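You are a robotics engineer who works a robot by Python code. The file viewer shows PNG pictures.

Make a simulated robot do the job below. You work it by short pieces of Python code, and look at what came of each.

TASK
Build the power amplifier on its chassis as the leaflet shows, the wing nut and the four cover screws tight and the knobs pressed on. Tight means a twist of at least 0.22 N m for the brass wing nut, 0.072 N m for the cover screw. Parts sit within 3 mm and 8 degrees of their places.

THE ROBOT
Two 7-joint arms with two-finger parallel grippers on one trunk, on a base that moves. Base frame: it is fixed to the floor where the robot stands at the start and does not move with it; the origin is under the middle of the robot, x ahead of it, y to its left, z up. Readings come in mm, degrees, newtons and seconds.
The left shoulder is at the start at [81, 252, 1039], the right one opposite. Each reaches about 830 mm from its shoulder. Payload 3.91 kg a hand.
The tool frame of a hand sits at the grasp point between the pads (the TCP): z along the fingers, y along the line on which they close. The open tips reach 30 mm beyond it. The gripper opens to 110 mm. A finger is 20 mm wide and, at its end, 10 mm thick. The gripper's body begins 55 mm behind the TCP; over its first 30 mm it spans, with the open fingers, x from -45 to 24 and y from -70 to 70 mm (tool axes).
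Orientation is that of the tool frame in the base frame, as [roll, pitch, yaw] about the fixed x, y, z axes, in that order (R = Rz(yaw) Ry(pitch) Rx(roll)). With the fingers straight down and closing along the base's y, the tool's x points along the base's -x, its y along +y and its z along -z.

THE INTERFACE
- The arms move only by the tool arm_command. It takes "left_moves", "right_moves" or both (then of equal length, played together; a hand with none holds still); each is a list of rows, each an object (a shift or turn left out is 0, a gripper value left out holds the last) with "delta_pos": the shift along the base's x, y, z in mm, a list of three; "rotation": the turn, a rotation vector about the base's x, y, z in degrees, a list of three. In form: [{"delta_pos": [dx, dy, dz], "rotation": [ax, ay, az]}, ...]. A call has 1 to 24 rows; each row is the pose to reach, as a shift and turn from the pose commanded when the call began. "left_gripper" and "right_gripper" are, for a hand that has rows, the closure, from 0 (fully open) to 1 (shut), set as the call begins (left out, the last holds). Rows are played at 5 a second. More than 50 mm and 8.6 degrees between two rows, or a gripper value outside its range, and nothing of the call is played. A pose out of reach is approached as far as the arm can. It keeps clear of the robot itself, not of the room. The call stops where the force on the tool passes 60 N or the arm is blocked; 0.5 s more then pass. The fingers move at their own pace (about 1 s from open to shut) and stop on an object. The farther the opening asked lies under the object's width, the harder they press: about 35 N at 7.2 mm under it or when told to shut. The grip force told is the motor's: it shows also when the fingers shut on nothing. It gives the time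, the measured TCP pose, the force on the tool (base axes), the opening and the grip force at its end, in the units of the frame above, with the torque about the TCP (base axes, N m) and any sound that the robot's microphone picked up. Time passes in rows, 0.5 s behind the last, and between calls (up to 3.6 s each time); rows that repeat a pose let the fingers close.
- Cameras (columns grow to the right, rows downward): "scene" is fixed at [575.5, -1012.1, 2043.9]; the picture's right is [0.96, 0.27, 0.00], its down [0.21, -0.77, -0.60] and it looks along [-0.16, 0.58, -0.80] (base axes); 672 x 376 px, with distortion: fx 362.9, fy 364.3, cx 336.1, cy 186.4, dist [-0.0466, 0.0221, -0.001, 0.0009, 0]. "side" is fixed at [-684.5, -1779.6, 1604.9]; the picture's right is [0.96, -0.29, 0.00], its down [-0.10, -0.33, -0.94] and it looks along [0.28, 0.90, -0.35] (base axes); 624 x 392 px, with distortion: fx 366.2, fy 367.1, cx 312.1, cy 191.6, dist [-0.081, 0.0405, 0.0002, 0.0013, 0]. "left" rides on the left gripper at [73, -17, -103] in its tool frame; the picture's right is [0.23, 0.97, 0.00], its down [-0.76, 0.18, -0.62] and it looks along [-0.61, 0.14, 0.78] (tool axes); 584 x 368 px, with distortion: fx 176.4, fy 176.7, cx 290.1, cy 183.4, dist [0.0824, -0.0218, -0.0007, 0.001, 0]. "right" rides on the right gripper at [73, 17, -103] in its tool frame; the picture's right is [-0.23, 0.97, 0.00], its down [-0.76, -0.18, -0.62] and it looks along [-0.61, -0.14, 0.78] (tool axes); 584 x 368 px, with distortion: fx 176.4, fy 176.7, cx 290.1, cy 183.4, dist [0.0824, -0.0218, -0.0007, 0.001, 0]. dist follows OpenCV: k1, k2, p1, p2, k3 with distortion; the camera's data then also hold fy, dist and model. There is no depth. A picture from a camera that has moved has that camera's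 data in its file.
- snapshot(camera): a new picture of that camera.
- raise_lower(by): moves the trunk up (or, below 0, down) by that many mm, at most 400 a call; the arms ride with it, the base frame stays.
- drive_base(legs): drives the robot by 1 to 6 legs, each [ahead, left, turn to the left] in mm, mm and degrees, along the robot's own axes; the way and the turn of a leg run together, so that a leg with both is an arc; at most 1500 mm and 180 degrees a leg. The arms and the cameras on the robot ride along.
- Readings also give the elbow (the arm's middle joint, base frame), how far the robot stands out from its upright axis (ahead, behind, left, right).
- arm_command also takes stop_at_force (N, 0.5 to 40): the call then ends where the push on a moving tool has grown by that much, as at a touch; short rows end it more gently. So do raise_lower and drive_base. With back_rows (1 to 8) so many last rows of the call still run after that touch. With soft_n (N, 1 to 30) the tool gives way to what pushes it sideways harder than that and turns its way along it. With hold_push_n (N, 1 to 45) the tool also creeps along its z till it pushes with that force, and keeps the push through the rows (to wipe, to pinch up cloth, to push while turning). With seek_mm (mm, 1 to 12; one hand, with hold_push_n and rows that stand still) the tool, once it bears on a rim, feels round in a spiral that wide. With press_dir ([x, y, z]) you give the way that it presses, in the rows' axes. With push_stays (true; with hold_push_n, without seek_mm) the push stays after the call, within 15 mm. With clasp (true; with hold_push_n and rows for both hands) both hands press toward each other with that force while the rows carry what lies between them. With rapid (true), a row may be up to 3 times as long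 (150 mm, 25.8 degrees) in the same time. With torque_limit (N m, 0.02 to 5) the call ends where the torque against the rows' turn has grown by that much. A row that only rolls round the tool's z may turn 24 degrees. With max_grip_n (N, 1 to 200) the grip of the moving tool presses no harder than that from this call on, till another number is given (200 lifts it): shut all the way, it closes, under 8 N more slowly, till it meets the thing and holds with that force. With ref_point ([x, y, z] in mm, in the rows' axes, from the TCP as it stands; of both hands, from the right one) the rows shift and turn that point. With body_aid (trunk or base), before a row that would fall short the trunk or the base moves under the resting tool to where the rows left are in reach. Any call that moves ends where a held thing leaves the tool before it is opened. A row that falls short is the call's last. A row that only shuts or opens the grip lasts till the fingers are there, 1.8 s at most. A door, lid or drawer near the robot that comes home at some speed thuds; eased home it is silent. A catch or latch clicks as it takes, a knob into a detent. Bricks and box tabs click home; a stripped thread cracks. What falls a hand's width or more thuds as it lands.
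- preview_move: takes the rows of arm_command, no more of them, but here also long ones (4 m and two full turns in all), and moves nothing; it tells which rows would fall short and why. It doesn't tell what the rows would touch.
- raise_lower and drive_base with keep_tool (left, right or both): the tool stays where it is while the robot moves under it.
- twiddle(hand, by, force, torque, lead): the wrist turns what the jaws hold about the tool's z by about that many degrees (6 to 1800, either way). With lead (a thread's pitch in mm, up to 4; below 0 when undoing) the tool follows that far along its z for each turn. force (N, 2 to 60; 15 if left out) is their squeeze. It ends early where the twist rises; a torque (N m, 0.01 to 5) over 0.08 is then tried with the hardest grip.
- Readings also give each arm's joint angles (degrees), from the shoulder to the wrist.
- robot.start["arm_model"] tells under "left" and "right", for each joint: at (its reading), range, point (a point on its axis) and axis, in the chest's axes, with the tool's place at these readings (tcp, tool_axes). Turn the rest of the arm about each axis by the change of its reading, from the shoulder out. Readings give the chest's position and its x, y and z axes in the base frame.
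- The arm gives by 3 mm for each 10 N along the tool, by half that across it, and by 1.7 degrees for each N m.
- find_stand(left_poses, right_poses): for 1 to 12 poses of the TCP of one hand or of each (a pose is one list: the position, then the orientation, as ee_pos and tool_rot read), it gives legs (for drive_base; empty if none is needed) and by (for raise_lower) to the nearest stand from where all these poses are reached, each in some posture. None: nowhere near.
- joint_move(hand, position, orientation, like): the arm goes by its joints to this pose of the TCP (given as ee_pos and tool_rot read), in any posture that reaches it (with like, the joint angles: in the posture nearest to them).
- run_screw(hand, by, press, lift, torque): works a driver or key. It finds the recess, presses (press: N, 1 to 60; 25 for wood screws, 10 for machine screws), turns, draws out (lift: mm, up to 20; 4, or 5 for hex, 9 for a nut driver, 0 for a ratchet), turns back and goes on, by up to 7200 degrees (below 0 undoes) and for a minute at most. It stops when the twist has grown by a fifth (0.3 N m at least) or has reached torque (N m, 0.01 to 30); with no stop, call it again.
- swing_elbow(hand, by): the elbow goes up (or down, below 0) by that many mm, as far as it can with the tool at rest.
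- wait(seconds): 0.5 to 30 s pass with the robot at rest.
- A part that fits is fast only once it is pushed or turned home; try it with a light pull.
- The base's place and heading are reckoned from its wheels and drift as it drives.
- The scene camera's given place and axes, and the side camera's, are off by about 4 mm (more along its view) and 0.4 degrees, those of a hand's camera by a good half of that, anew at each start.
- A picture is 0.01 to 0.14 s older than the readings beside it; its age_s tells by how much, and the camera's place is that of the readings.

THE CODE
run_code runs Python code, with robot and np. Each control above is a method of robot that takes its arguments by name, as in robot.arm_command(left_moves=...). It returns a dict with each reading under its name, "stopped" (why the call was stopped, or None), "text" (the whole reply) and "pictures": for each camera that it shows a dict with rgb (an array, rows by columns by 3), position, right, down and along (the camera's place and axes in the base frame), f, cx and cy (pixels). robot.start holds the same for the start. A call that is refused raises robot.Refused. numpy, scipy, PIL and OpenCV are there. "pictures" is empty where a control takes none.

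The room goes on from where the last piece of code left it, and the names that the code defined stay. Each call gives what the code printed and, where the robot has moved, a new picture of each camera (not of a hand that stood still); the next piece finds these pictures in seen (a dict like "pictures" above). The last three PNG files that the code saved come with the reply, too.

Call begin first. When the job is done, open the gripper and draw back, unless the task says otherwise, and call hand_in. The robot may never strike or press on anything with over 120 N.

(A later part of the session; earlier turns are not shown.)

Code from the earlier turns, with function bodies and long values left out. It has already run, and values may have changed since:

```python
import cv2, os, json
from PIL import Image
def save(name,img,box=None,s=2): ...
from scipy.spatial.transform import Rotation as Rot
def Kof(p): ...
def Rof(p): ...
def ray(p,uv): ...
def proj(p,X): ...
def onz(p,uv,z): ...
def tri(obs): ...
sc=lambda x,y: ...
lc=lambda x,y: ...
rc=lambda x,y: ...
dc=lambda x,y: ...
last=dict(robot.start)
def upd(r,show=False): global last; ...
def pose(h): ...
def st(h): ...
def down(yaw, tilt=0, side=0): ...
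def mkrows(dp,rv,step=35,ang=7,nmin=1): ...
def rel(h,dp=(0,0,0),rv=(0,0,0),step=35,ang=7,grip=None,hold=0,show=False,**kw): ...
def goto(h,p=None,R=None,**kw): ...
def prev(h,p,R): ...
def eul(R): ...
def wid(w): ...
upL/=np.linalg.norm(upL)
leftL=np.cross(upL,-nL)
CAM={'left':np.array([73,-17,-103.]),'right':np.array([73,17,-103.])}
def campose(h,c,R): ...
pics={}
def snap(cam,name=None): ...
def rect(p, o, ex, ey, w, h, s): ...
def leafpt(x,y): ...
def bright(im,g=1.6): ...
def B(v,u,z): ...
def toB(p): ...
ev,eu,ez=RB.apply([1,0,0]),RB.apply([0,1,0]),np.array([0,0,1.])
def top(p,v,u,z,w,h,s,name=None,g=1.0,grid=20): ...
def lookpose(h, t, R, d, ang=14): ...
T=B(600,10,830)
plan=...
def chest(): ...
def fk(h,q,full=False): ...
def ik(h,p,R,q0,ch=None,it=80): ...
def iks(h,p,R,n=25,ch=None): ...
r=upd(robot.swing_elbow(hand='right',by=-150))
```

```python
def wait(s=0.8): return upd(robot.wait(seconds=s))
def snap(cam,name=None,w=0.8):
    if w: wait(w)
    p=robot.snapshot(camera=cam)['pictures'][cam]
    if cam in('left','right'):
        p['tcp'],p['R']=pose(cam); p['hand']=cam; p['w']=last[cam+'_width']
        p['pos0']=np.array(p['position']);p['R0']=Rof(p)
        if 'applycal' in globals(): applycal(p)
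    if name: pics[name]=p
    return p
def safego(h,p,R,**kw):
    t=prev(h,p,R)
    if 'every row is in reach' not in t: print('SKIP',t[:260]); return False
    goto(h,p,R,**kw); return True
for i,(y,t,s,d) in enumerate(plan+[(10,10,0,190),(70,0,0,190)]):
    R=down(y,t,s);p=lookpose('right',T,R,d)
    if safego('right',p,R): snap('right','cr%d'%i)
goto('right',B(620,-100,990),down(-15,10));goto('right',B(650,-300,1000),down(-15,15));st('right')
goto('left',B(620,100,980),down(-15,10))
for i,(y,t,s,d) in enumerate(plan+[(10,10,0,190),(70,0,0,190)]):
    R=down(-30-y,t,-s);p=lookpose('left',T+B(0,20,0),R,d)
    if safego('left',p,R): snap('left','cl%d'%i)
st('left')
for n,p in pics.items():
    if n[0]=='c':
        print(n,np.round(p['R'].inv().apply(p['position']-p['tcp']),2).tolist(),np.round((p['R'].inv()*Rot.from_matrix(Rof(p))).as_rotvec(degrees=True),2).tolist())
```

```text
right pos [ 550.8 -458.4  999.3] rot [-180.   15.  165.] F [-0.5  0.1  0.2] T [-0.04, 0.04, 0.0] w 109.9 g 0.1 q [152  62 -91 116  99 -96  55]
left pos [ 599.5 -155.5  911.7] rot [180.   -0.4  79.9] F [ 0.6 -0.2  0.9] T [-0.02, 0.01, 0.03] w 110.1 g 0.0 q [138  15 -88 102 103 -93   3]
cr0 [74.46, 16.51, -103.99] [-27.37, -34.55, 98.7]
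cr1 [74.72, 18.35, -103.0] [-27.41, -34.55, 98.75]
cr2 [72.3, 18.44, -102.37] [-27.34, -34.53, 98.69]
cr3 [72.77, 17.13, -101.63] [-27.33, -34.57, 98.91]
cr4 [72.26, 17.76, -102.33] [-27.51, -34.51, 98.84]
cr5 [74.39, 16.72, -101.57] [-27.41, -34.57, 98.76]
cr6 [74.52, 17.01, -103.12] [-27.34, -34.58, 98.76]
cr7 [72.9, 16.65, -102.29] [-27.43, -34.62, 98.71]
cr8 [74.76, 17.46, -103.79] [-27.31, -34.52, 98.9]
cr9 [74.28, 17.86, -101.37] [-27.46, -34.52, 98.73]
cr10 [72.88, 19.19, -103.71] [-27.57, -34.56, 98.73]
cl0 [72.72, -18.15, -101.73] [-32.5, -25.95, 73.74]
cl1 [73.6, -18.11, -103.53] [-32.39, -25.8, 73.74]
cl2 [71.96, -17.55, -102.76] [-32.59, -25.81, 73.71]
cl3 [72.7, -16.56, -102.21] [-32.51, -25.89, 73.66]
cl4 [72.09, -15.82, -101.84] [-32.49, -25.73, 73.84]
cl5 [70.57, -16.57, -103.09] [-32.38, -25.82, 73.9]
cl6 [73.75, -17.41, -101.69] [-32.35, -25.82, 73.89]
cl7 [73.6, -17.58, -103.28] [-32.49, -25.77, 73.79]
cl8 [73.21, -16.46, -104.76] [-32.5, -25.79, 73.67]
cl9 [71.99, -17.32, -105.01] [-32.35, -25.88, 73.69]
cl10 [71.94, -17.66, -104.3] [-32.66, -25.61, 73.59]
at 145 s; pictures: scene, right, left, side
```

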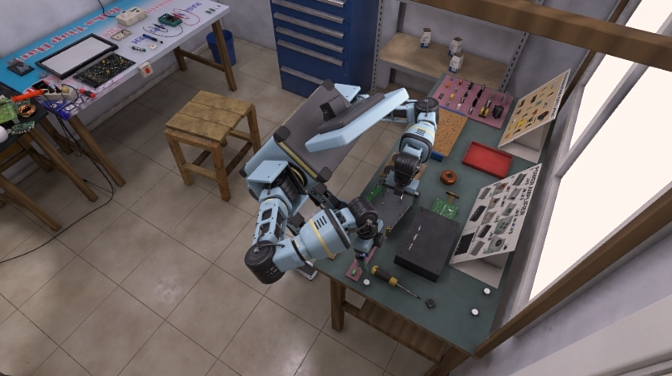

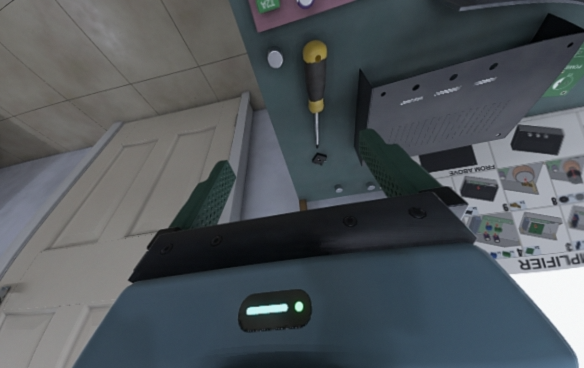

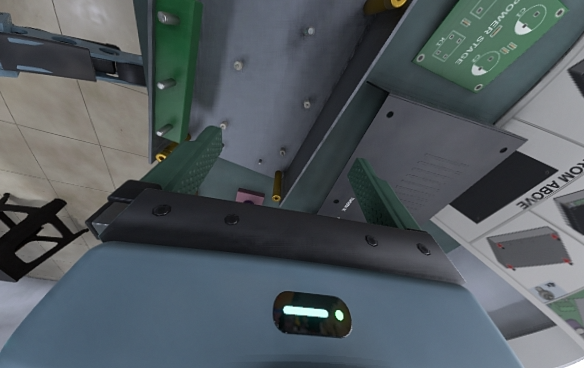

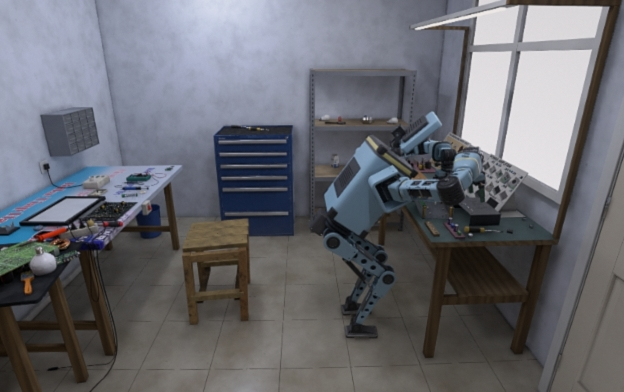

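```python
def relift(p,v,u,z0,z):
    o=np.array(p['position']);X=B(v,u,z0);return toB(o+(X-o)*(z-o[2])/(z0-o[2]))
LM={}
LM['pBL']=(relift(pics['s2'],700,145,772,830),5.0)
LM['pBR']=(relift(pics['s2'],660,-128,772,830),5.0)
LM['pFL']=(relift(pics['s3'],540,176,772,830),5.0)
LM['pFR']=(relift(pics['s3'],500,-103,772,830),5.0)
for n,(v,u) in dict(shL=(537.5,73.5),shM=(528.5,10),shR=(519.5,-53.7)).items(): LM[n]=(relift(pics['s3'],v,u,772,838),3.2)
for k,v in LM.items(): print(k,v)
names=['cr%d'%i for i in range(11)]+['cl%d'%i for i in range(11)]
def patch(p,X,w=24,s=4): return rect(p,B(*X),-eu,-ev,w,w,s)
def sheet(LM,names,w=24,s=3,cross=True):
    rows=[]
    for k,(X,r) in LM.items():
        row=[]
        for n in names:
            im=patch(pics[n],X,w,s).copy();c=im.shape[0]//2
            if cross: im[c-1:c+1,c-1:c+1]=(255,0,0)
            im[0]=0;im[:,0]=0;row.append(im)
        rows.append(np.hstack(row))
    return np.vstack(rows)
Image.fromarray(sheet(LM,names)).save('a.png')
top(pics['cr4'],760,-20,832,340,260,4,'b.png',1.2,20);
top(pics['cl0'],760,20,832,340,260,4,'c.png',1.2,20);
```

```text
pBL (array([662. , 118.3, 830. ]), 5.0)
pBR (array([630.6, -96.3, 830. ]), 5.0)
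pFL (array([518.7, 139. , 830. ]), 5.0)
pFR (array([487.9, -76.1, 830. ]), 5.0)
shL (array([514. ,  58.1, 838. ]), 3.2)
shM (array([507.3,  11.2, 838. ]), 3.2)
shR (array([500.7, -35.9, 838. ]), 3.2)
at 145 s; pictures: a.png, b.png, c.png
```

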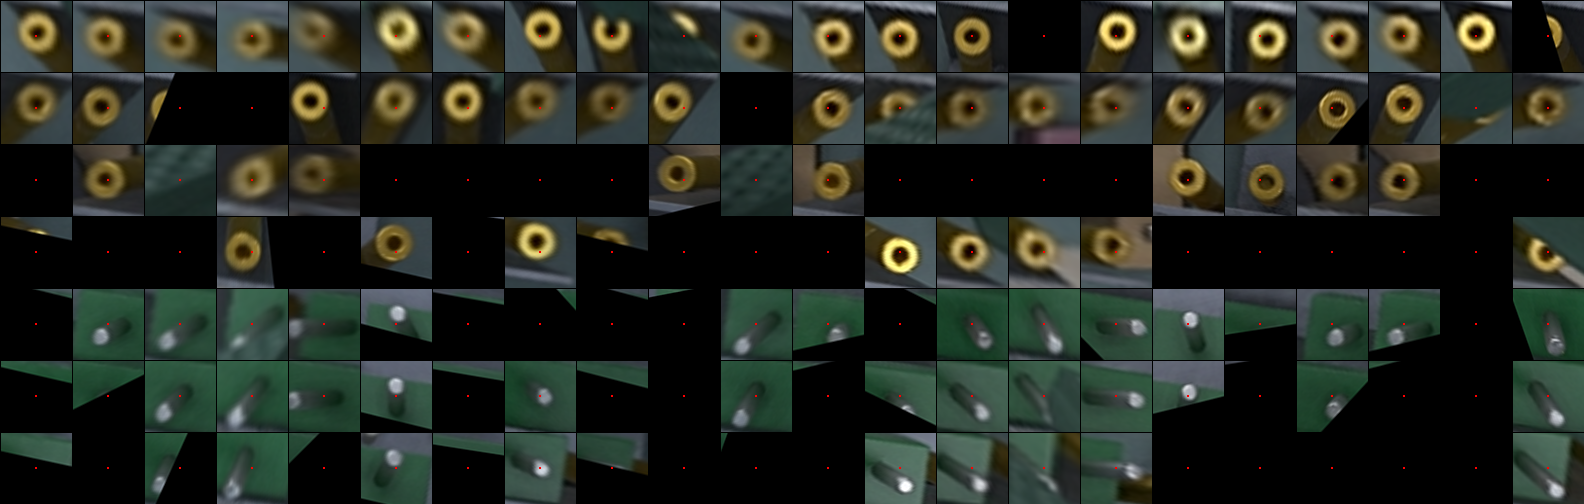

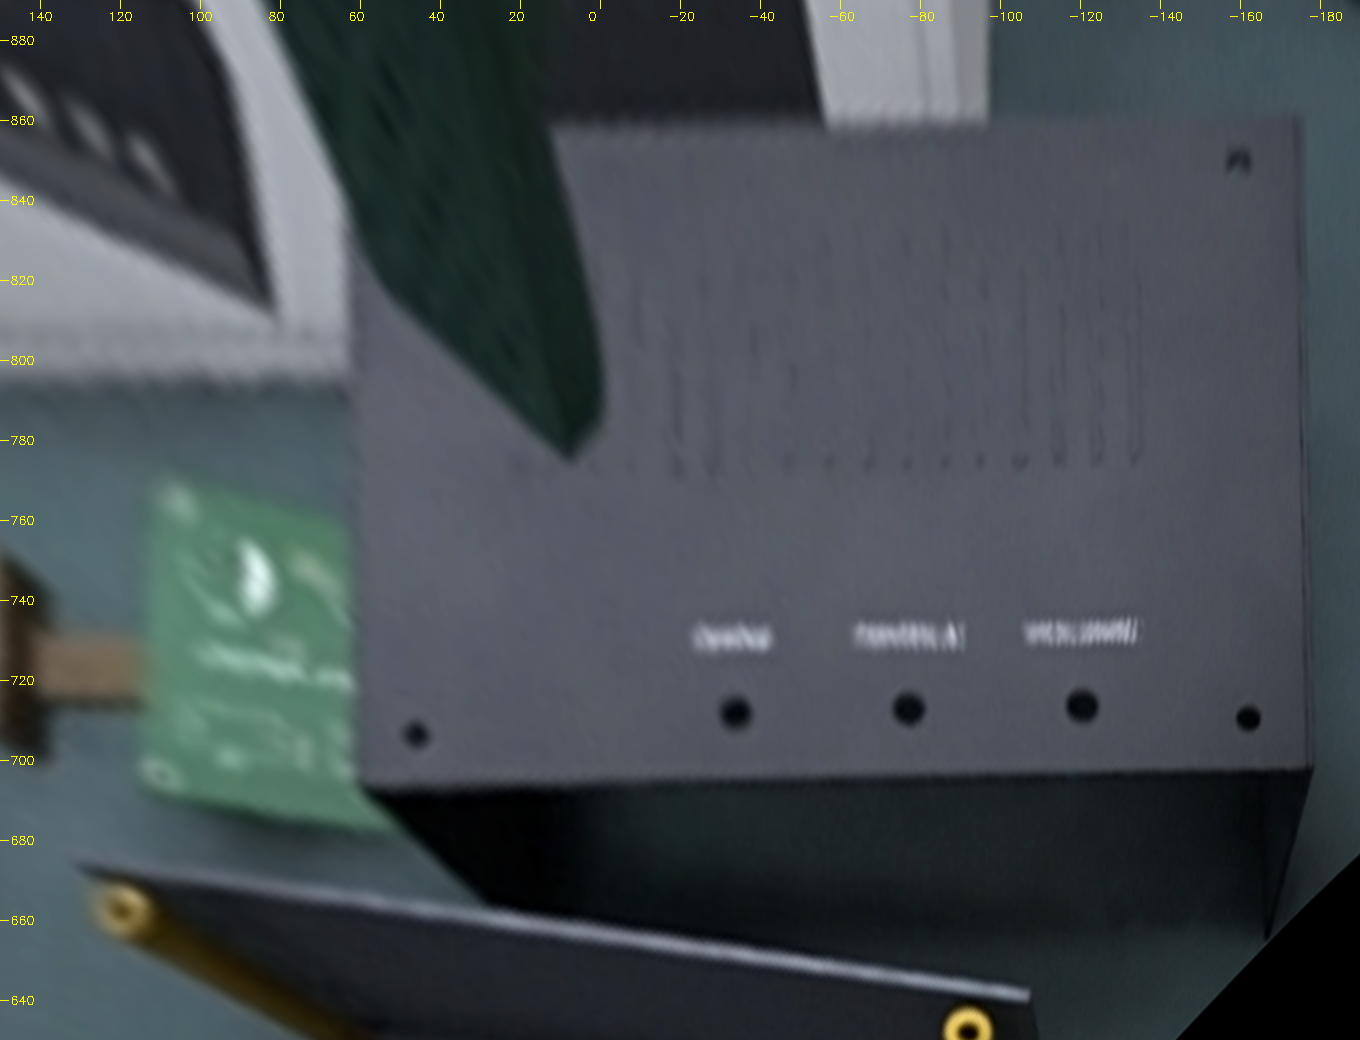

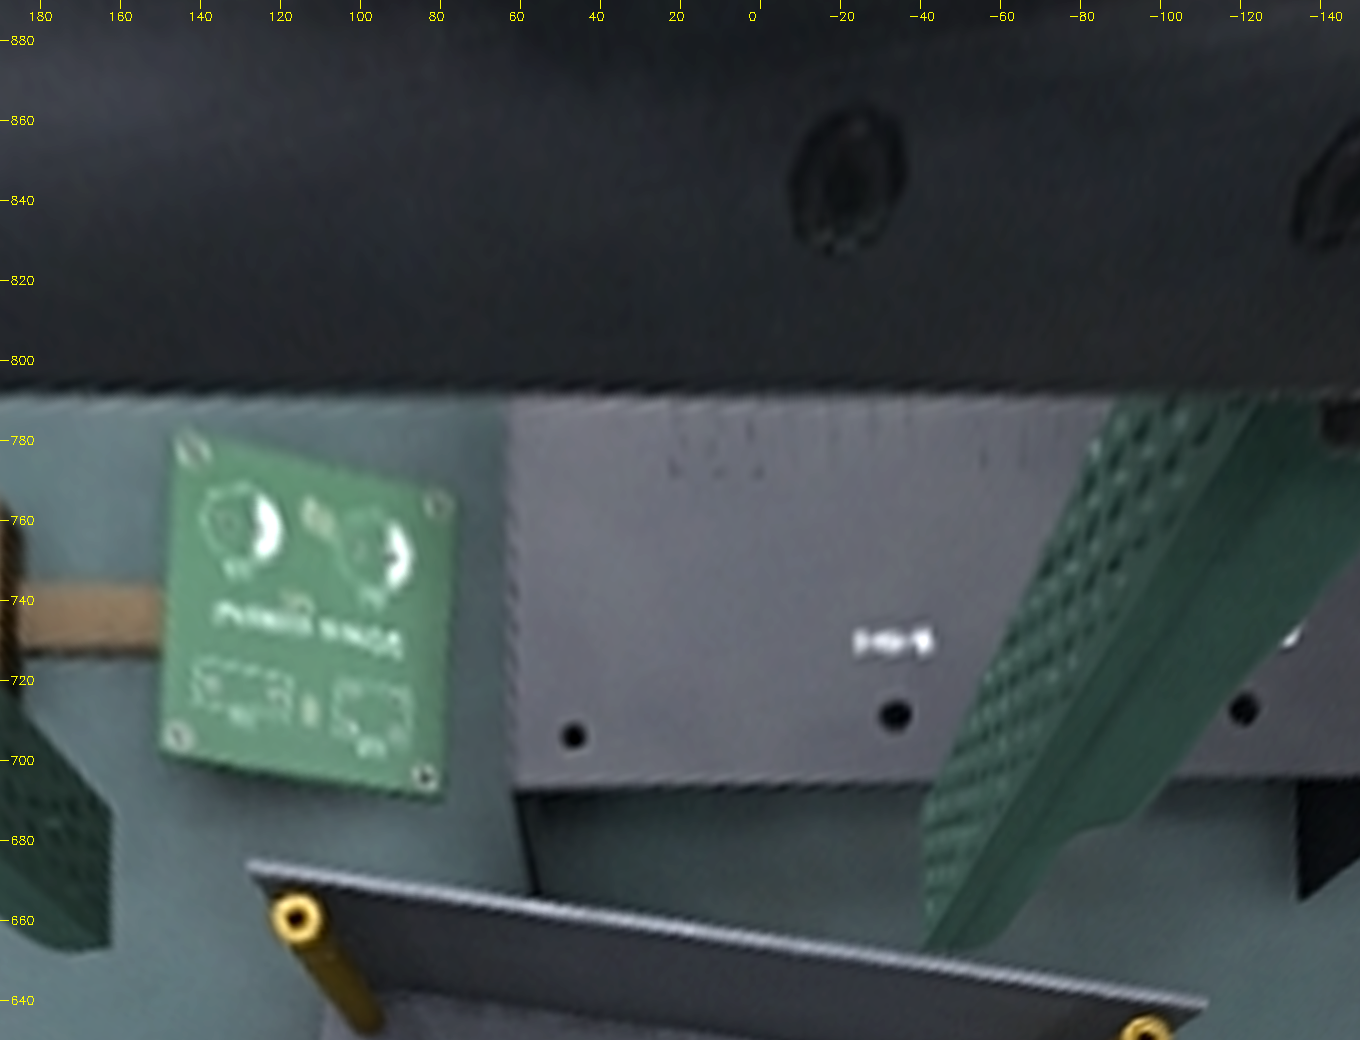

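```python
from scipy.optimize import least_squares
def tmpl(kind,r,s,blur):
    R0={'ring':r+1.2,'dark':r+2.5,'bright':r+1.5}[kind]; n=int(R0*s); y,x=np.mgrid[-n:n+1,-n:n+1]/s; d=np.hypot(x,y)
    e=lambda t:1/(1+np.exp(np.clip(t/(blur*0.5),-30,30)))
    t={'ring':e(d-r)*(1-e(d-r*0.38)),'dark':1-e(d-r),'bright':e(d-r)}[kind]
    return t.astype(np.float32),(d<=R0).astype(np.float32)
def find(p,X,kind,r,srch=4,s=4):
    # X in bench frame; returns pixel, score, bench point on the plane z=X[2]
    Xw=B(*X);uv=proj(p,Xw)[0];Y=(Xw-p['position'])@Rof(p)
    if Y[2]<10 or np.hypot(*Y[:2])/Y[2]>1.8: return None
    ring=proj(p,[Xw+(r+2)*(np.cos(a)*eu+np.sin(a)*ev) for a in np.arange(8)*np.pi/4])
    if ring[:,0].min()<1 or ring[:,0].max()>582 or ring[:,1].min()<1 or ring[:,1].max()>250: return None
    ppm=np.sqrt(cv2.contourArea(ring.astype(np.float32))/2.83)/(r+2)
    t,m=tmpl(kind,r,s,0.8/ppm); n=t.shape[0]+2*int(srch*s)
    im=rect(p,Xw,-eu,-ev,(n+.01)/s,(n+.01)/s,s).astype(np.float32); g=im[...,0]*.5+im[...,1]*.5
    c=cv2.matchTemplate(g,t,cv2.TM_CCOEFF_NORMED,mask=m); c[~np.isfinite(c)]=-1
    iy,ix=np.unravel_index(c.argmax(),c.shape)
    if min(ix,iy)==0 or max(ix,iy)==c.shape[0]-1: return None
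    f=lambda a,b,d:0.5*(a-d)/(a-2*b+d-1e-9)
    dx=(ix+f(*c[iy,ix-1:ix+2])-int(srch*s))/s; dy=(iy+f(*c[iy-1:iy+2,ix])-int(srch*s))/s
    Xn=np.array(X)+[-dy,-dx,0]
    return proj(p,B(*Xn))[0],float(c[iy,ix]),Xn,ppm
LM={k:[v[0],'ring',6.0] for k,v in LM.items() if k[0]=='p'}
for n,X in dict(shL=(514.5,57,845),shM=(508,12,845),shR=(501,-33,845)).items(): LM[n]=[np.array(X,float),'bright',3.0]
for n,X,r in [('h1',(706.3,46,832),3),('h2',(711.6,-34,832),3.8),('h3',(712.5,-77,832),3.8),('h4',(713.3,-120.5,832),3.8),('h5',(710.5,-162,832),3)]: LM[n]=[np.array(X,float),'dark',r]
LM['tor']=[relift(pics['s1'],753,313,770,797),'dark',4]
LM['capA']=[relift(pics['r2'],608,-177.7,785,810),'bright',8]
LM['capB']=[relift(pics['r2'],607,-266.7,785,810),'bright',8]
LM['knobA']=[relift(pics['r2'],644.5,-305,785,788),'bright',10]
LM['steel']=[relift(pics['s4'],592,298,778,790),'bright',26]
for n,(v,u,z) in dict(b1=(836,167.5,790),b2=(823,101,773),b3=(747,172,790),b4=(738,105,773)).items(): LM[n]=[relift(pics['s1'],v,u,770,z),'ring',3.6]
for n in ['s1','s2','s3','s4','s5','r1','r2','r3']:
    p=pics[n];p['pos0']=np.array(p['position']);p['R0']=Rof(p)
allnames=names+['s1','s2','s3','s4','s5','r1','r2','r3']
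def detect(LM,names,srch=5,thr=0.8):
    obs=[]
    for k,(X,kind,r) in LM.items():
        for n in names:
            f=find(pics[n],X,kind,r,srch)
            if f and f[1]>thr and f[3]>0.5: obs.append((k,n,f[0],f[1]))
    return obs
for it in range(2):
    obs=detect(LM,allnames,6 if it==0 else 4)
    for k in LM:
        o=[(pics[n],uv) for kk,n,uv,sc_ in obs if kk==k]
        if len(o)>=3:
            X,e=tri(o); LM[k][0]=toB(X)
            if it: print(k,len(o),toB(X),np.sqrt((e**2).mean()).round(2))
Image.fromarray(sheet({k:(v[0],0) for k,v in LM.items()},allnames,20,2.6)).save('a.png')
```

```text
pBL 18 [661.  117.1 832.1] 1.26
pBR 16 [630.7 -94.5 831.9] 1.67
pFL 10 [519.1 138.  831.8] 1.49
pFR 4 [488.5 -75.8 829.6] 1.74
shL 10 [512.1  56.5 847. ] 1.43
shM 10 [506.3  12.1 848.3] 1.3
shR 7 [499.8 -32.6 847.3] 1.42
h1 19 [711.4  48.9 825.2] 1.31
h2 17 [715.6 -33.3 826.7] 1.73
h3 9 [714.7 -77.2 829. ] 1.71
h4 7 [ 713.4 -121.3  831. ] 1.12
h5 6 [ 709.6 -162.5  832.4] 1.36
tor 5 [742.9 305.8 794.6] 0.91
capA 9 [ 596.1 -180.3  806.1] 1.09
capB 4 [ 596.8 -260.1  804.8] 0.52
at 145 s; pictures: a.png
```

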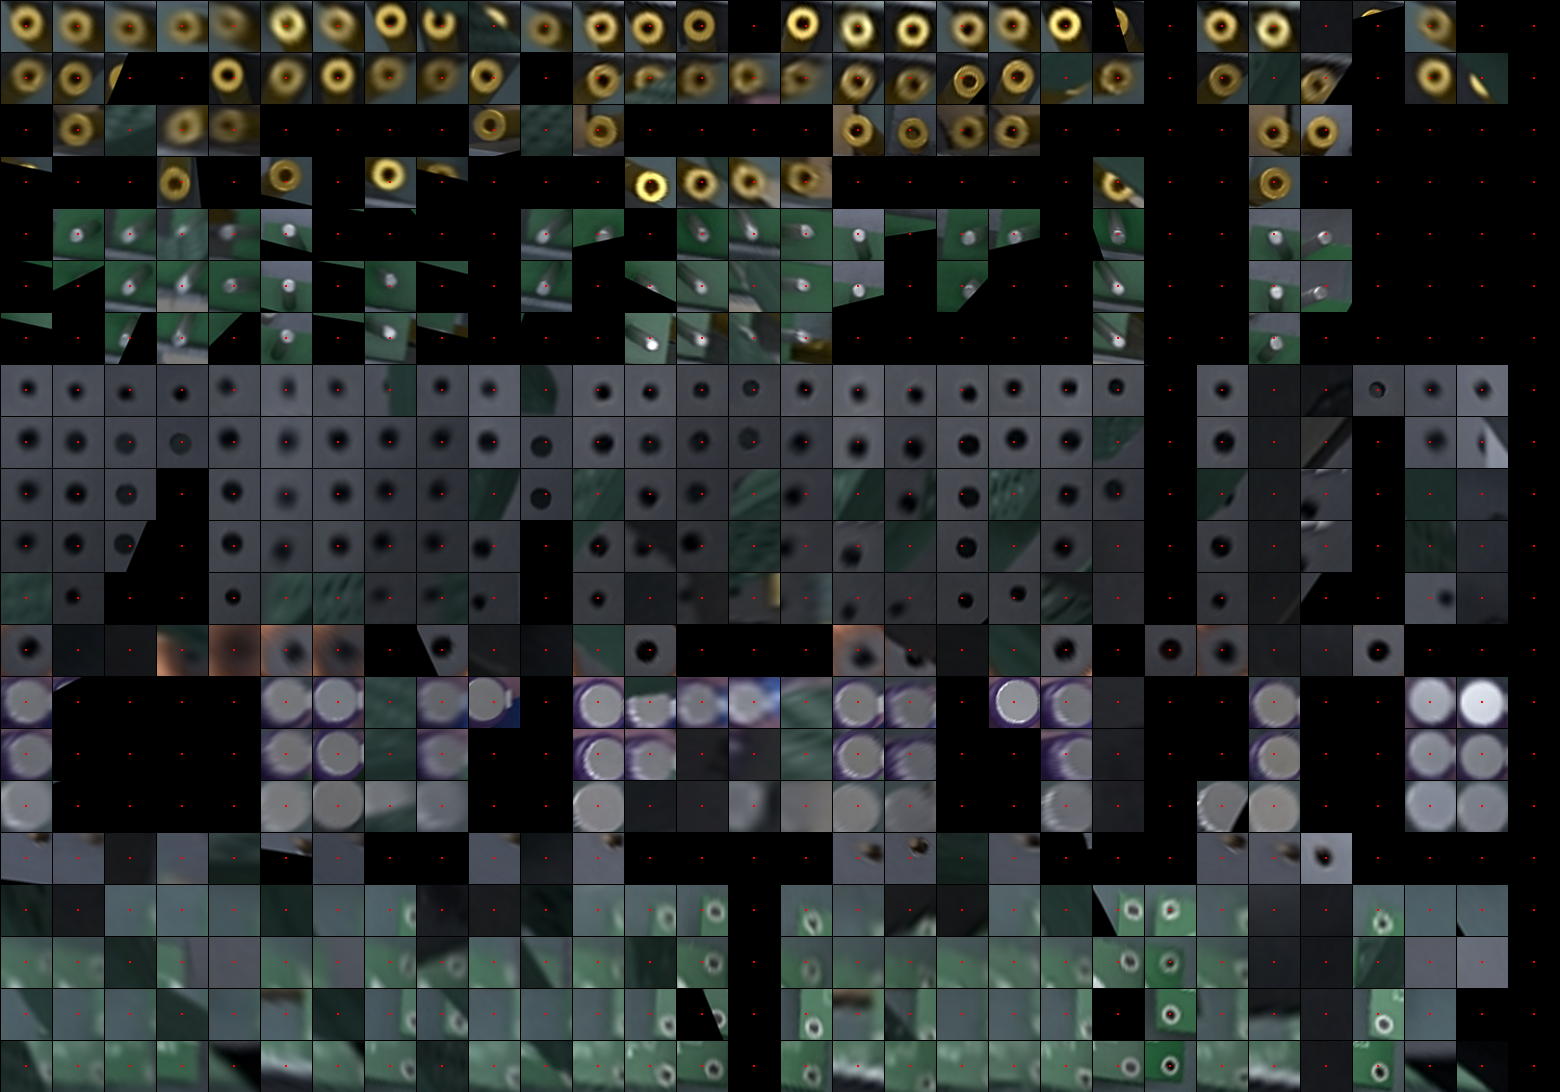

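```python
def projc(pos,Rm,p,X):
    Y=(X-pos)@Rm;x=Y[...,0]/Y[...,2];y=Y[...,1]/Y[...,2]
    k1,k2,p1,p2,k3=p['dist']; r2=x*x+y*y; f=1+k1*r2+k2*r2*r2
    return np.stack([p['f']*(x*f+2*p1*x*y+p2*(r2+2*x*x))+p['cx'],p['fy']*(y*f+p1*(r2+2*y*y)+2*p2*x*y)+p['cy']],-1)
NOM={}
for h in('left','right'):
    ps=[pics[n] for n in names if pics[n]['hand']==h]
    NOM[h]=Rot.concatenate([p['R'].inv()*Rot.from_matrix(p['R0']) for p in ps]).mean()
def BA(obs,wcam,sp=1.0,sr=0.07,spx=0.3):
    ks=sorted({o[0] for o in obs});ns=sorted({o[1] for o in obs})
    ks=[k for k in ks if sum(o[0]==k for o in obs)>=3];obs=[o for o in obs if o[0] in ks]
    x0=np.r_[np.zeros(12),np.concatenate([B(*LM[k][0]) for k in ks]),np.zeros(6*len(ns))]
    byn={n:([ks.index(o[0]) for o in obs if o[1]==n],np.array([o[2] for o in obs if o[1]==n])) for n in ns}
    def cam(x,n):
        p=pics[n];hh=0 if p['hand']=='left' else 6;i=12+3*len(ks)+6*ns.index(n)
        base=wcam*p['pos0']+(1-wcam)*(p['tcp']+p['R'].apply(CAM[p['hand']]))
        Rb=Rot.concatenate([Rot.from_matrix(p['R0'])*NOM[p['hand']].inv(),p['R']]).mean()
        return base+Rb.apply(x[hh:hh+3])+x[i:i+3],(Rot.from_rotvec(x[i+3:i+6],degrees=True)*Rb*Rot.from_rotvec(x[hh+3:hh+6],degrees=True)*NOM[p['hand']]).as_matrix()
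    def res(x):
        Xs=x[12:12+3*len(ks)].reshape(-1,3);r=[]
        for n in ns:
            idx,uv=byn[n]
            if len(idx): r.append(((projc(*cam(x,n),pics[n],Xs[idx])-uv)/spx).ravel())
        d=x[12+3*len(ks):].reshape(-1,6)
        return np.r_[np.concatenate(r),(d[:,:3]/sp).ravel(),(d[:,3:]/sr).ravel(),x[:12]/np.tile([3,3,3,.4,.4,.4],2)]
    s=least_squares(res,x0,loss='soft_l1',f_scale=1.5,max_nfev=25);x=s.x
    cov=np.linalg.inv(s.jac.T@s.jac)
    return x,ks,ns,res(x)[:2*len(obs)]*spx,cam,np.sqrt(np.diag(cov))
obs=detect(LM,allnames,4)
x,ks,ns,r,camf,sd=BA(obs,0.5,1.0)
np.set_printoptions(precision=2)
print('px rms',np.sqrt((r**2).mean()),np.median(abs(r)));print(x[:12],sd[:12])
for i,k in enumerate(ks): print(k,toB(x[12+3*i:15+3*i]))
e1=[];e2=[]
for n in ns:
    if n[0]!='c': continue
    p=pics[n];hh=0 if p['hand']=='left' else 6
    c=camf(x,n)[0]-p['R'].apply(x[hh:hh+3])
    e1.append(c-p['pos0']);e2.append(c-p['tcp']-p['R'].apply(CAM[p['hand']]))
print('cam reading err',np.std(e1,0),'tcp reading err',np.std(e2,0))
```

```text
px rms 0.08411761212372433 0.052173858159058284
[-0.37  0.72 -0.69  0.06 -0.26  0.13  2.39 -0.19 -2.08  0.06 -0.12  0.13] [0.55 0.54 1.03 0.09 0.09 0.11 0.58 0.54 1.05 0.08 0.09 0.11]
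capA [ 595.83 -180.65  806.57]
capB [ 594.96 -260.55  806.73]
h1 [712.16  48.41 826.24]
h2 [717.31 -34.5  826.44]
h3 [717.91 -79.38 826.64]
h4 [ 718.57 -124.22  826.65]
h5 [ 715.44 -167.16  826.49]
pBL [662.49 117.83 831.97]
pBR [631.1  -95.64 832.03]
pFL [519.94 138.68 831.7 ]
pFR [488.7  -74.7  832.57]
shL [512.05  56.01 847.55]
shM [505.55  11.37 847.73]
shR [498.97 -33.23 847.82]
tor [745.83 307.76 793.07]
cam reading err [0.73 0.75 0.86] tcp reading err [0.54 0.44 0.58]
at 145 s; pictures: none, as the robot has not moved
```

```python
x,ks,ns,r,camf,sd=BA(obs,0.3,0.6,0.07,0.15)
print(x[:12],sd[:12])
HE={'left':(CAM['left']+x[0:3],Rot.from_rotvec(x[3:6],degrees=True)*NOM['left']),'right':(CAM['right']+x[6:9],Rot.from_rotvec(x[9:12],degrees=True)*NOM['right'])}
def setcam(p,pos,Rm):
    p['position']=np.array(pos);p['right'],p['down'],p['along']=Rm.T.copy()
    h=p['hand'];p['Rt']=Rot.from_matrix(Rm)*HE[h][1].inv();p['pt']=p['position']-p['Rt'].apply(HE[h][0])
def applycal(p):
    h=p['hand'];Rb=Rot.concatenate([Rot.from_matrix(p['R0'])*NOM[h].inv(),p['R']]).mean()
    t=0.3*(p['pos0']-Rb.apply(CAM[h]))+0.7*p['tcp']
    setcam(p,t+Rb.apply(HE[h][0]),(Rb*HE[h][1]).as_matrix())
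for n in ns: setcam(pics[n],*camf(x,n))
for n in pics:
    if n not in ns:
        p=pics[n]
        if 'pos0' not in p: p['pos0']=np.array(p['position']);p['R0']=Rof(p)
        applycal(p)
LM={k:[toB(x[12+3*i:15+3*i]),LM[k][1],LM[k][2]] for i,k in enumerate(ks)}
def locate(p,keys=None,srch=3.5,verbose=True,sp=0.6):
    o=[]
    for k in (keys or LM):
        f=find(p,*LM[k],srch)
        if f and f[1]>0.82 and f[3]>0.5: o.append((k,f[0]))
    if not o:
        if verbose: print('no landmarks')
        return 0
    Xs=np.array([B(*LM[k][0]) for k,_ in o]);uv=np.array([u for _,u in o]);pos=p['position'].copy();Rm=Rof(p)
    def res(x): return np.r_[((projc(pos+x[:3],Rot.from_rotvec(x[3:],degrees=True).as_matrix()@Rm,p,Xs)-uv)/0.15).ravel(),x[:3]/sp,x[3:]/0.06]
    s=least_squares(res,np.zeros(6),loss='soft_l1',f_scale=2)
    setcam(p,pos+s.x[:3],Rot.from_rotvec(s.x[3:],degrees=True).as_matrix()@Rm)
    if verbose: print('located',[k for k,_ in o],toB(s.x[:3]),'res px',np.round(np.abs(res(s.x)[:-6]*.15).max(),2))
    return len(o)
def setchassis():
    global CO,CY,RC
    Pp=np.array([LM[k][0] for k in('pBL','pBR','pFL','pFR')]);CO=Pp.mean(0);CO[2]=0
    l=Pp[0]-Pp[1]+Pp[2]-Pp[3];d=Pp[0]-Pp[2]+Pp[1]-Pp[3]
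    CY=np.degrees(0.7*np.arctan2(-l[0],l[1])+0.3*np.arctan2(d[1],d[0]));RC=Rot.from_euler('z',CY,degrees=True)
setchassis();print(CO,CY)
def Cb(a,b,z): return CO+RC.apply([a,b,z])
def Cw(a,b,z): return B(*Cb(a,b,z))
def b2c(X): return RC.inv().apply(np.array(X)-CO)
def toC(p): return b2c(toB(p))
for k in LM: print(k,b2c(LM[k][0]))
def ctop(p,a,b,z,w,h,s,name=None,g=1.0,grid=10):
    ea=Cw(1,0,0)-Cw(0,0,0);eb=Cw(0,1,0)-Cw(0,0,0)
    im=bright(rect(p,Cw(a,b,z),-eb,-ea,w,h,s),g).copy()
    if grid:
        for uu in np.arange(np.ceil((b-w/2)/grid)*grid,b+w/2,grid):
            x=int(round((b+w/2-uu)*s-.5)); cv2.line(im,(x,0),(x,8),(255,255,0),1); cv2.putText(im,'%d'%uu,(x-12,20),0,.4,(255,255,0),1)
        for vv in np.arange(np.ceil((a-h/2)/grid)*grid,a+h/2,grid):
            y=int(round((a+h/2-vv)*s-.5)); cv2.line(im,(0,y),(8,y),(255,255,0),1); cv2.putText(im,'%d'%vv,(10,y+4),0,.4,(255,255,0),1)
    if name: Image.fromarray(im).save(name)
    return im
ctop(pics['cl9'],0,0,772,260,180,5,'a.png',1.3);ctop(pics['cl10'],0,0,772,260,180,5,'b.png',1.3);ctop(pics['cr10'],0,0,772,260,180,5,'c.png',1.3);
```

```text
[-0.48  0.75 -0.7   0.06 -0.27  0.12  2.53 -0.07 -1.94  0.07 -0.13  0.14] [0.34 0.34 0.71 0.06 0.06 0.08 0.37 0.35 0.72 0.05 0.06 0.08]
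[575.69  21.6    0.  ] -8.35183441152188
capA [  49.4  -197.12  806.52]
capB [  60.11 -276.25  806.72]
h1 [131.35  46.42 826.03]
h2 [148.5  -34.91 826.25]
h3 [155.64 -79.24 826.43]
h4 [ 162.8  -123.54  826.44]
h5 [ 165.91 -166.5   826.29]
pBL [ 72.1  107.96 831.77]
pBR [  72.   -107.94  831.92]
pFL [-72.09 107.87 831.55]
pFR [ -72.01 -107.89  832.54]
shL [-67.9   24.85 847.47]
shM [-67.85 -20.28 847.64]
shR [-67.87 -65.37 847.76]
tor [127.24 308.55 792.43]
at 145 s; pictures: a.png, b.png, c.png
```

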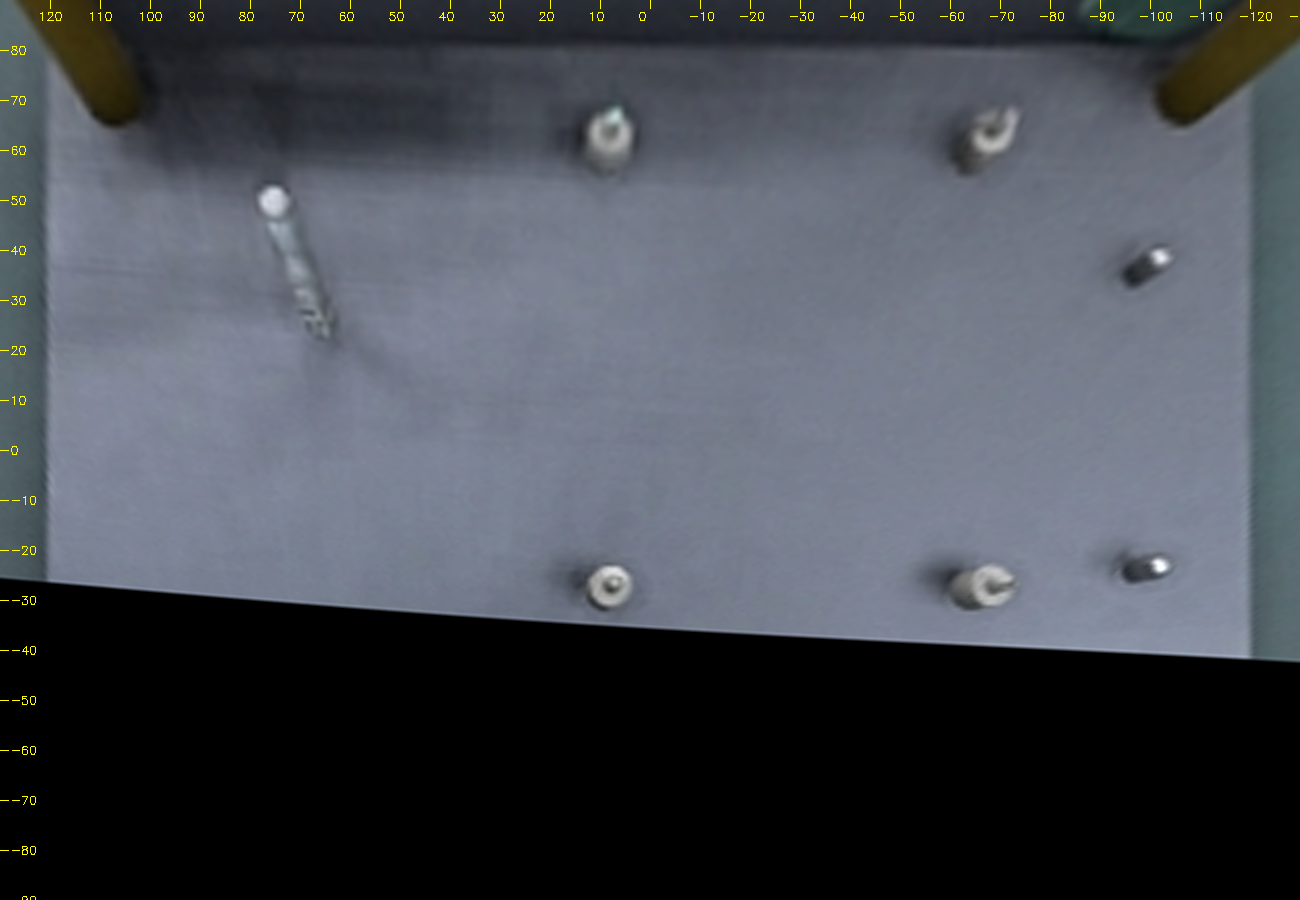

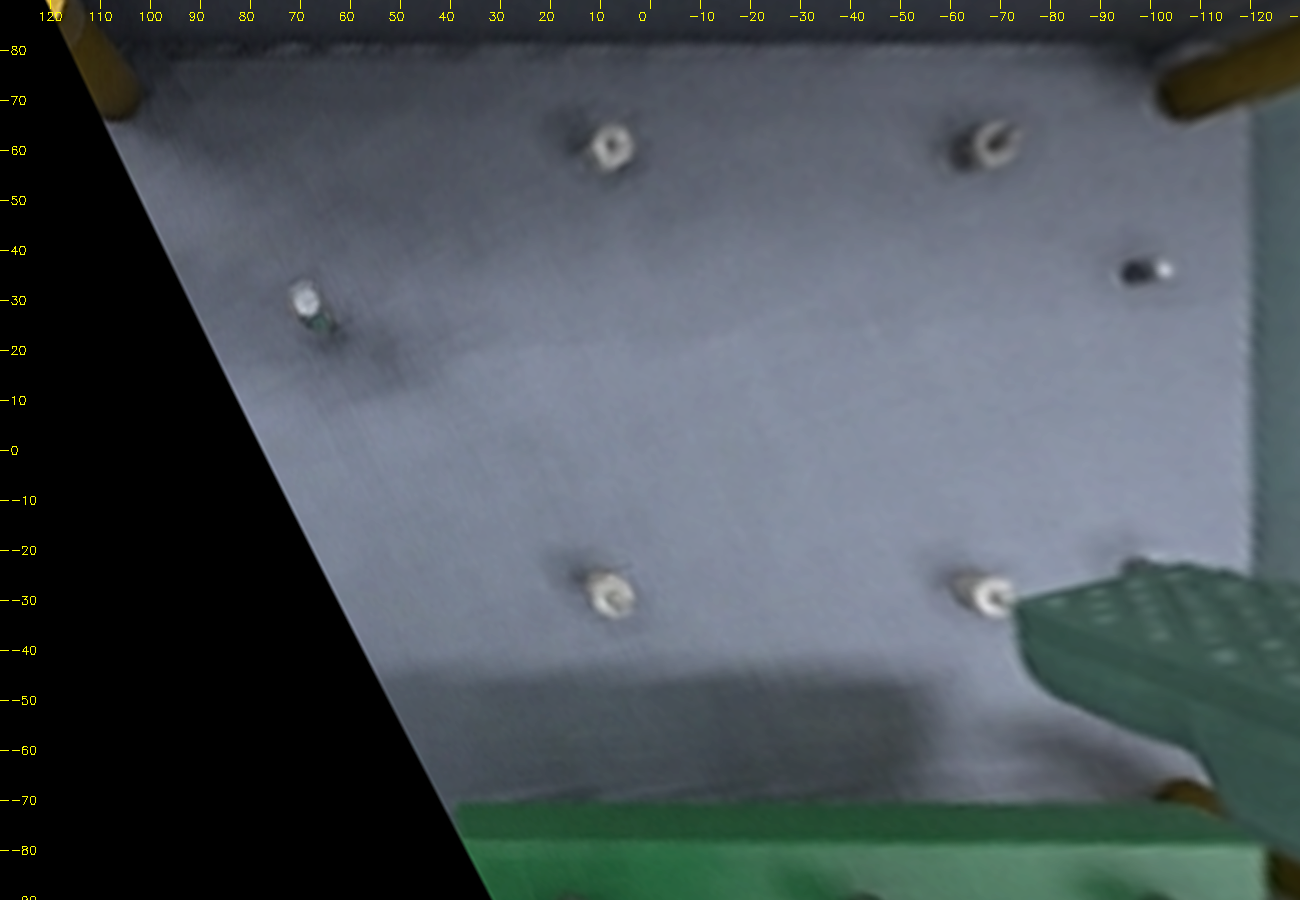

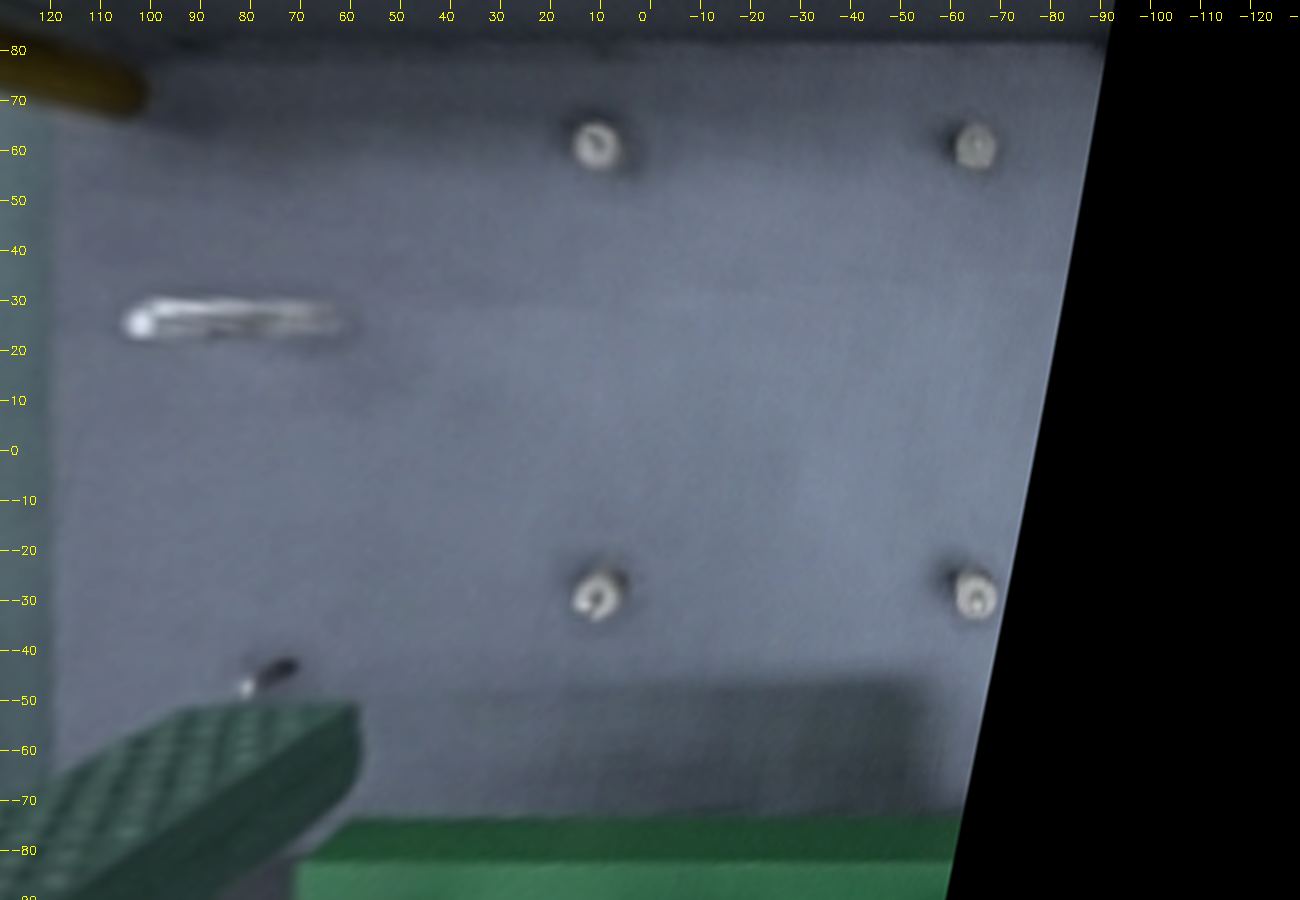

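```python
def cuv(n,a,b,z=772): return (pics[n],proj(pics[n],Cw(a,b,z))[0])
def buv(n,v,u,z): return (pics[n],proj(pics[n],B(v,u,z))[0])
g=lambda x,y:(90-y/5,130-x/5)
init={}
init['stud']=(tri([cuv('cl9',*g(274,201)),cuv('cl10',*g(305,299)),cuv('cr10',*g(140,324))]),'bright',2.4)
init['soBL']=(tri([cuv('cl9',*g(610,133)),cuv('cl10',*g(612,146)),cuv('cr10',*g(596,145))]),'ring',4)
init['soBR']=(tri([cuv('cl9',*g(992,132)),cuv('cl10',*g(996,144)),cuv('cr10',*g(976,146))]),'ring',4)
init['soFL']=(tri([cuv('cl9',*g(610,586)),cuv('cl10',*g(612,595)),cuv('cr10',*g(596,596))]),'ring',4)
init['soFR']=(tri([cuv('cl9',*g(992,586)),cuv('cl10',*g(993,596)),cuv('cr10',*g(976,596))]),'ring',4)
init['hsB']=(tri([cuv('cl9',*g(1160,257)),cuv('cl10',*g(1165,270))]),'bright',1.5)
for k,((X,e),kind,r) in init.items(): print(k,toC(X),e)
def refine(X,kind,r,names,thr=0.75,srch=2.5,show=True,label=''):
    X=np.array(X,float)
    for it in range(3):
        o=[]
        for n in names:
            f=find(pics[n],X,kind,r,srch)
            if f and f[1]>thr and f[3]>0.6: o.append((pics[n],f[0]))
        if len(o)<2: print(label,'too few');return X
        Y,e=tri(o)
        if len(o)>3:
            o=[a for a,b in zip(o,e) if b<max(0.3,2*np.median(e))];Y,e=tri(o)
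        X=toB(Y)
    if show: print(label,len(o),'B',X,'C',b2c(X),'rms',np.sqrt((e**2).mean()).round(2))
    return X
FE={}
for k,((X,e),kind,r) in init.items(): FE[k]=[refine(toB(X),kind,r,allnames,label=k),kind,r]
FE['hsF']=[refine(Cb(-24,-96,FE['hsB'][0][2]),'bright',1.5,allnames,0.6,label='hsF'),'bright',1.5]
FE['rp']=[refine(Cb(-43,72,784),'bright',1.5,allnames,0.6,label='rp'),'bright',1.5]
for n,(v,u,z) in dict(b1=(836,167.5,783),b2=(823,101,768),b3=(747,172,783),b4=(738,105,768)).items():
    best=max([(sum((lambda f:f[1] if f else 0)(find(pics[m],relift(pics['s1'],v,u,770,zz),'ring',3.6,1.5)) for m in ['cl1','cl2','cl3','cl10','s5','cl4','cl0']),zz) for zz in range(760,805,2)])
    FE[n]=[refine(relift(pics['s1'],v,u,770,best[1]),'ring',3.6,allnames,0.6,label=n),'ring',3.6]
Image.fromarray(sheet({k:(v[0],0) for k,v in FE.items()},allnames,16,3.3)).save('a.png')
```

```text
stud [ 26.06  65.93 827.13] [0.11 0.32 0.23]
soBL [ 59.81   8.88 779.  ] [0.14 0.37 0.24]
soBR [ 59.65 -64.92 780.09] [0.14 0.14 0.06]
soFL [-27.79   8.88 778.61] [0.12 0.07 0.16]
soFR [-27.82 -65.07 779.02] [0.19 0.16 0.28]
hsB [ 35.09 -96.7  781.34] [0.21 0.21]
stud 18 B [611.    83.02 826.82] C [ 26.01  65.9  826.82] rms 0.15
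soBL 15 B [635.79  21.56 779.3 ] C [ 59.47   8.69 779.3 ] rms 0.2
soBR 8 B [625.15 -51.61 779.46] C [ 59.57 -65.25 779.46] rms 0.15
soFL 21 B [549.2   34.3  779.52] C [-28.05   8.72 779.52] rms 0.15
soFR 12 B [538.59 -38.87 779.55] C [-27.92 -65.22 779.55] rms 0.12
hsB 14 B [597.19 -80.68 779.12] C [ 36.13 -98.07 779.12] rms 0.22
hsF 9 B [537.95 -72.07 778.93] C [-23.73 -98.16 778.93] rms 0.2
rp 12 B [543.08 101.11 784.56] C [-43.81  73.93 784.56] rms 0.21
b1 too few
b2 too few
b3 3 B [746.37 173.6  776.56] C [146.8  175.18 776.56] rms 0.24
b4 4 B [742.96 100.91 762.04] C [153.98 102.77 762.04] rms 0.23
at 145 s; pictures: a.png
```

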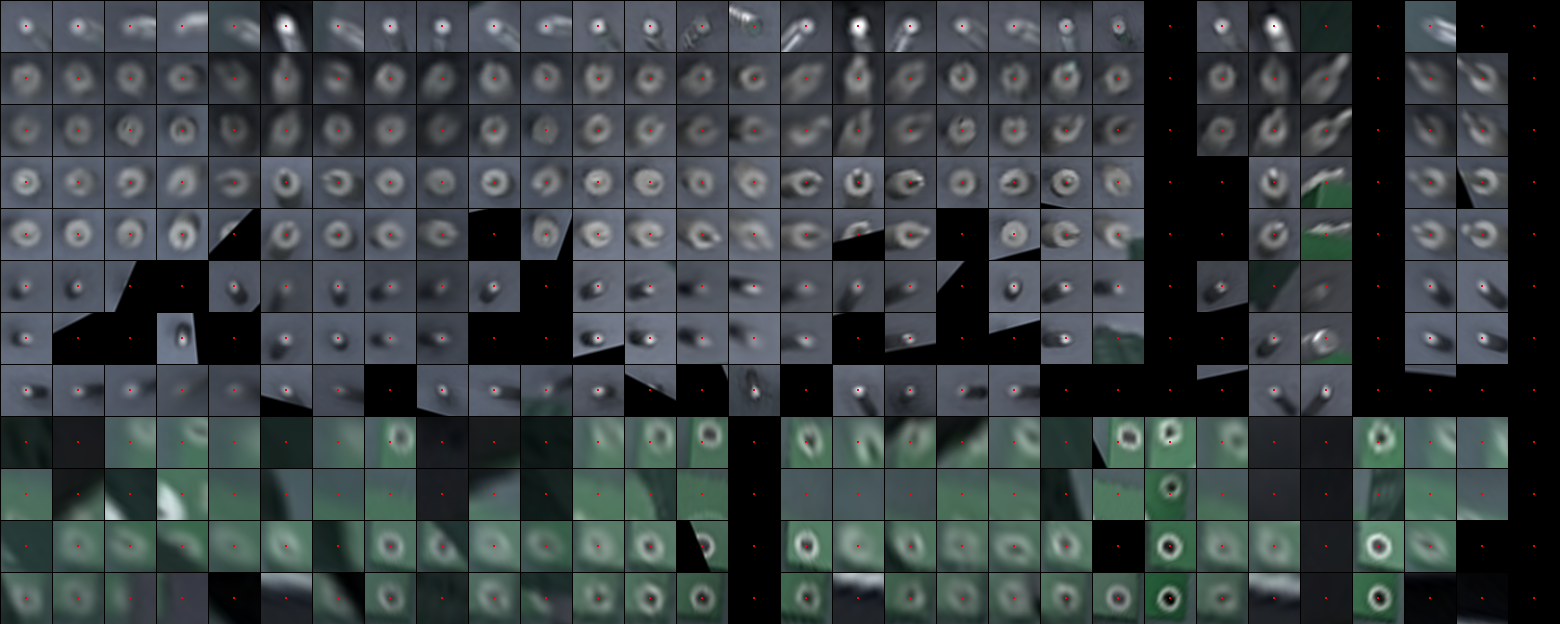

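```python
for k in('soBL','soBR','soFL','soFR','stud'): LM[k]=FE[k]
goto('left',B(620,100,980),down(-15,10));goto('left',B(650,380,1000),down(-15,10))
ims=[]
for i,(y,t,s,d) in enumerate([(-15,10,0,185),(10,25,0,180),(-45,15,0,180),(-15,5,0,165)]):
    R=down(y,t,s);p=lookpose('right',B(872,-264,768),R,d,22);print(toB(p))
    if safego('right',p,R):
        q=snap('right','rc%d'%i);locate(q);ims.append(top(q,872,-264,770,70,70,10,None,2.0,10))
Image.fromarray(np.vstack([np.hstack(ims[:2]),np.hstack(ims[2:])])).save('a.png')
Image.fromarray(np.hstack([bright(rect(pics['leaf1'],leafpt(435,195),-leftL,-upL,24,24,20)),bright(rect(pics['leaf2'],leafpt(435,195),-leftL,-upL,24,24,20)),bright(rect(pics['leaf1'],leafpt(367,312),-leftL,-upL,24,24,20))])).save('b.png')
```

```text
[ 863.74 -281.    836.13]
no landmarks
[ 859.29 -288.69  828.26]
no landmarks
[ 853.84 -273.14  831.16]
no landmarks
[ 878.79 -281.    818.77]
no landmarks
at 160 s; pictures: scene, right, left, side, a.png, b.png
```

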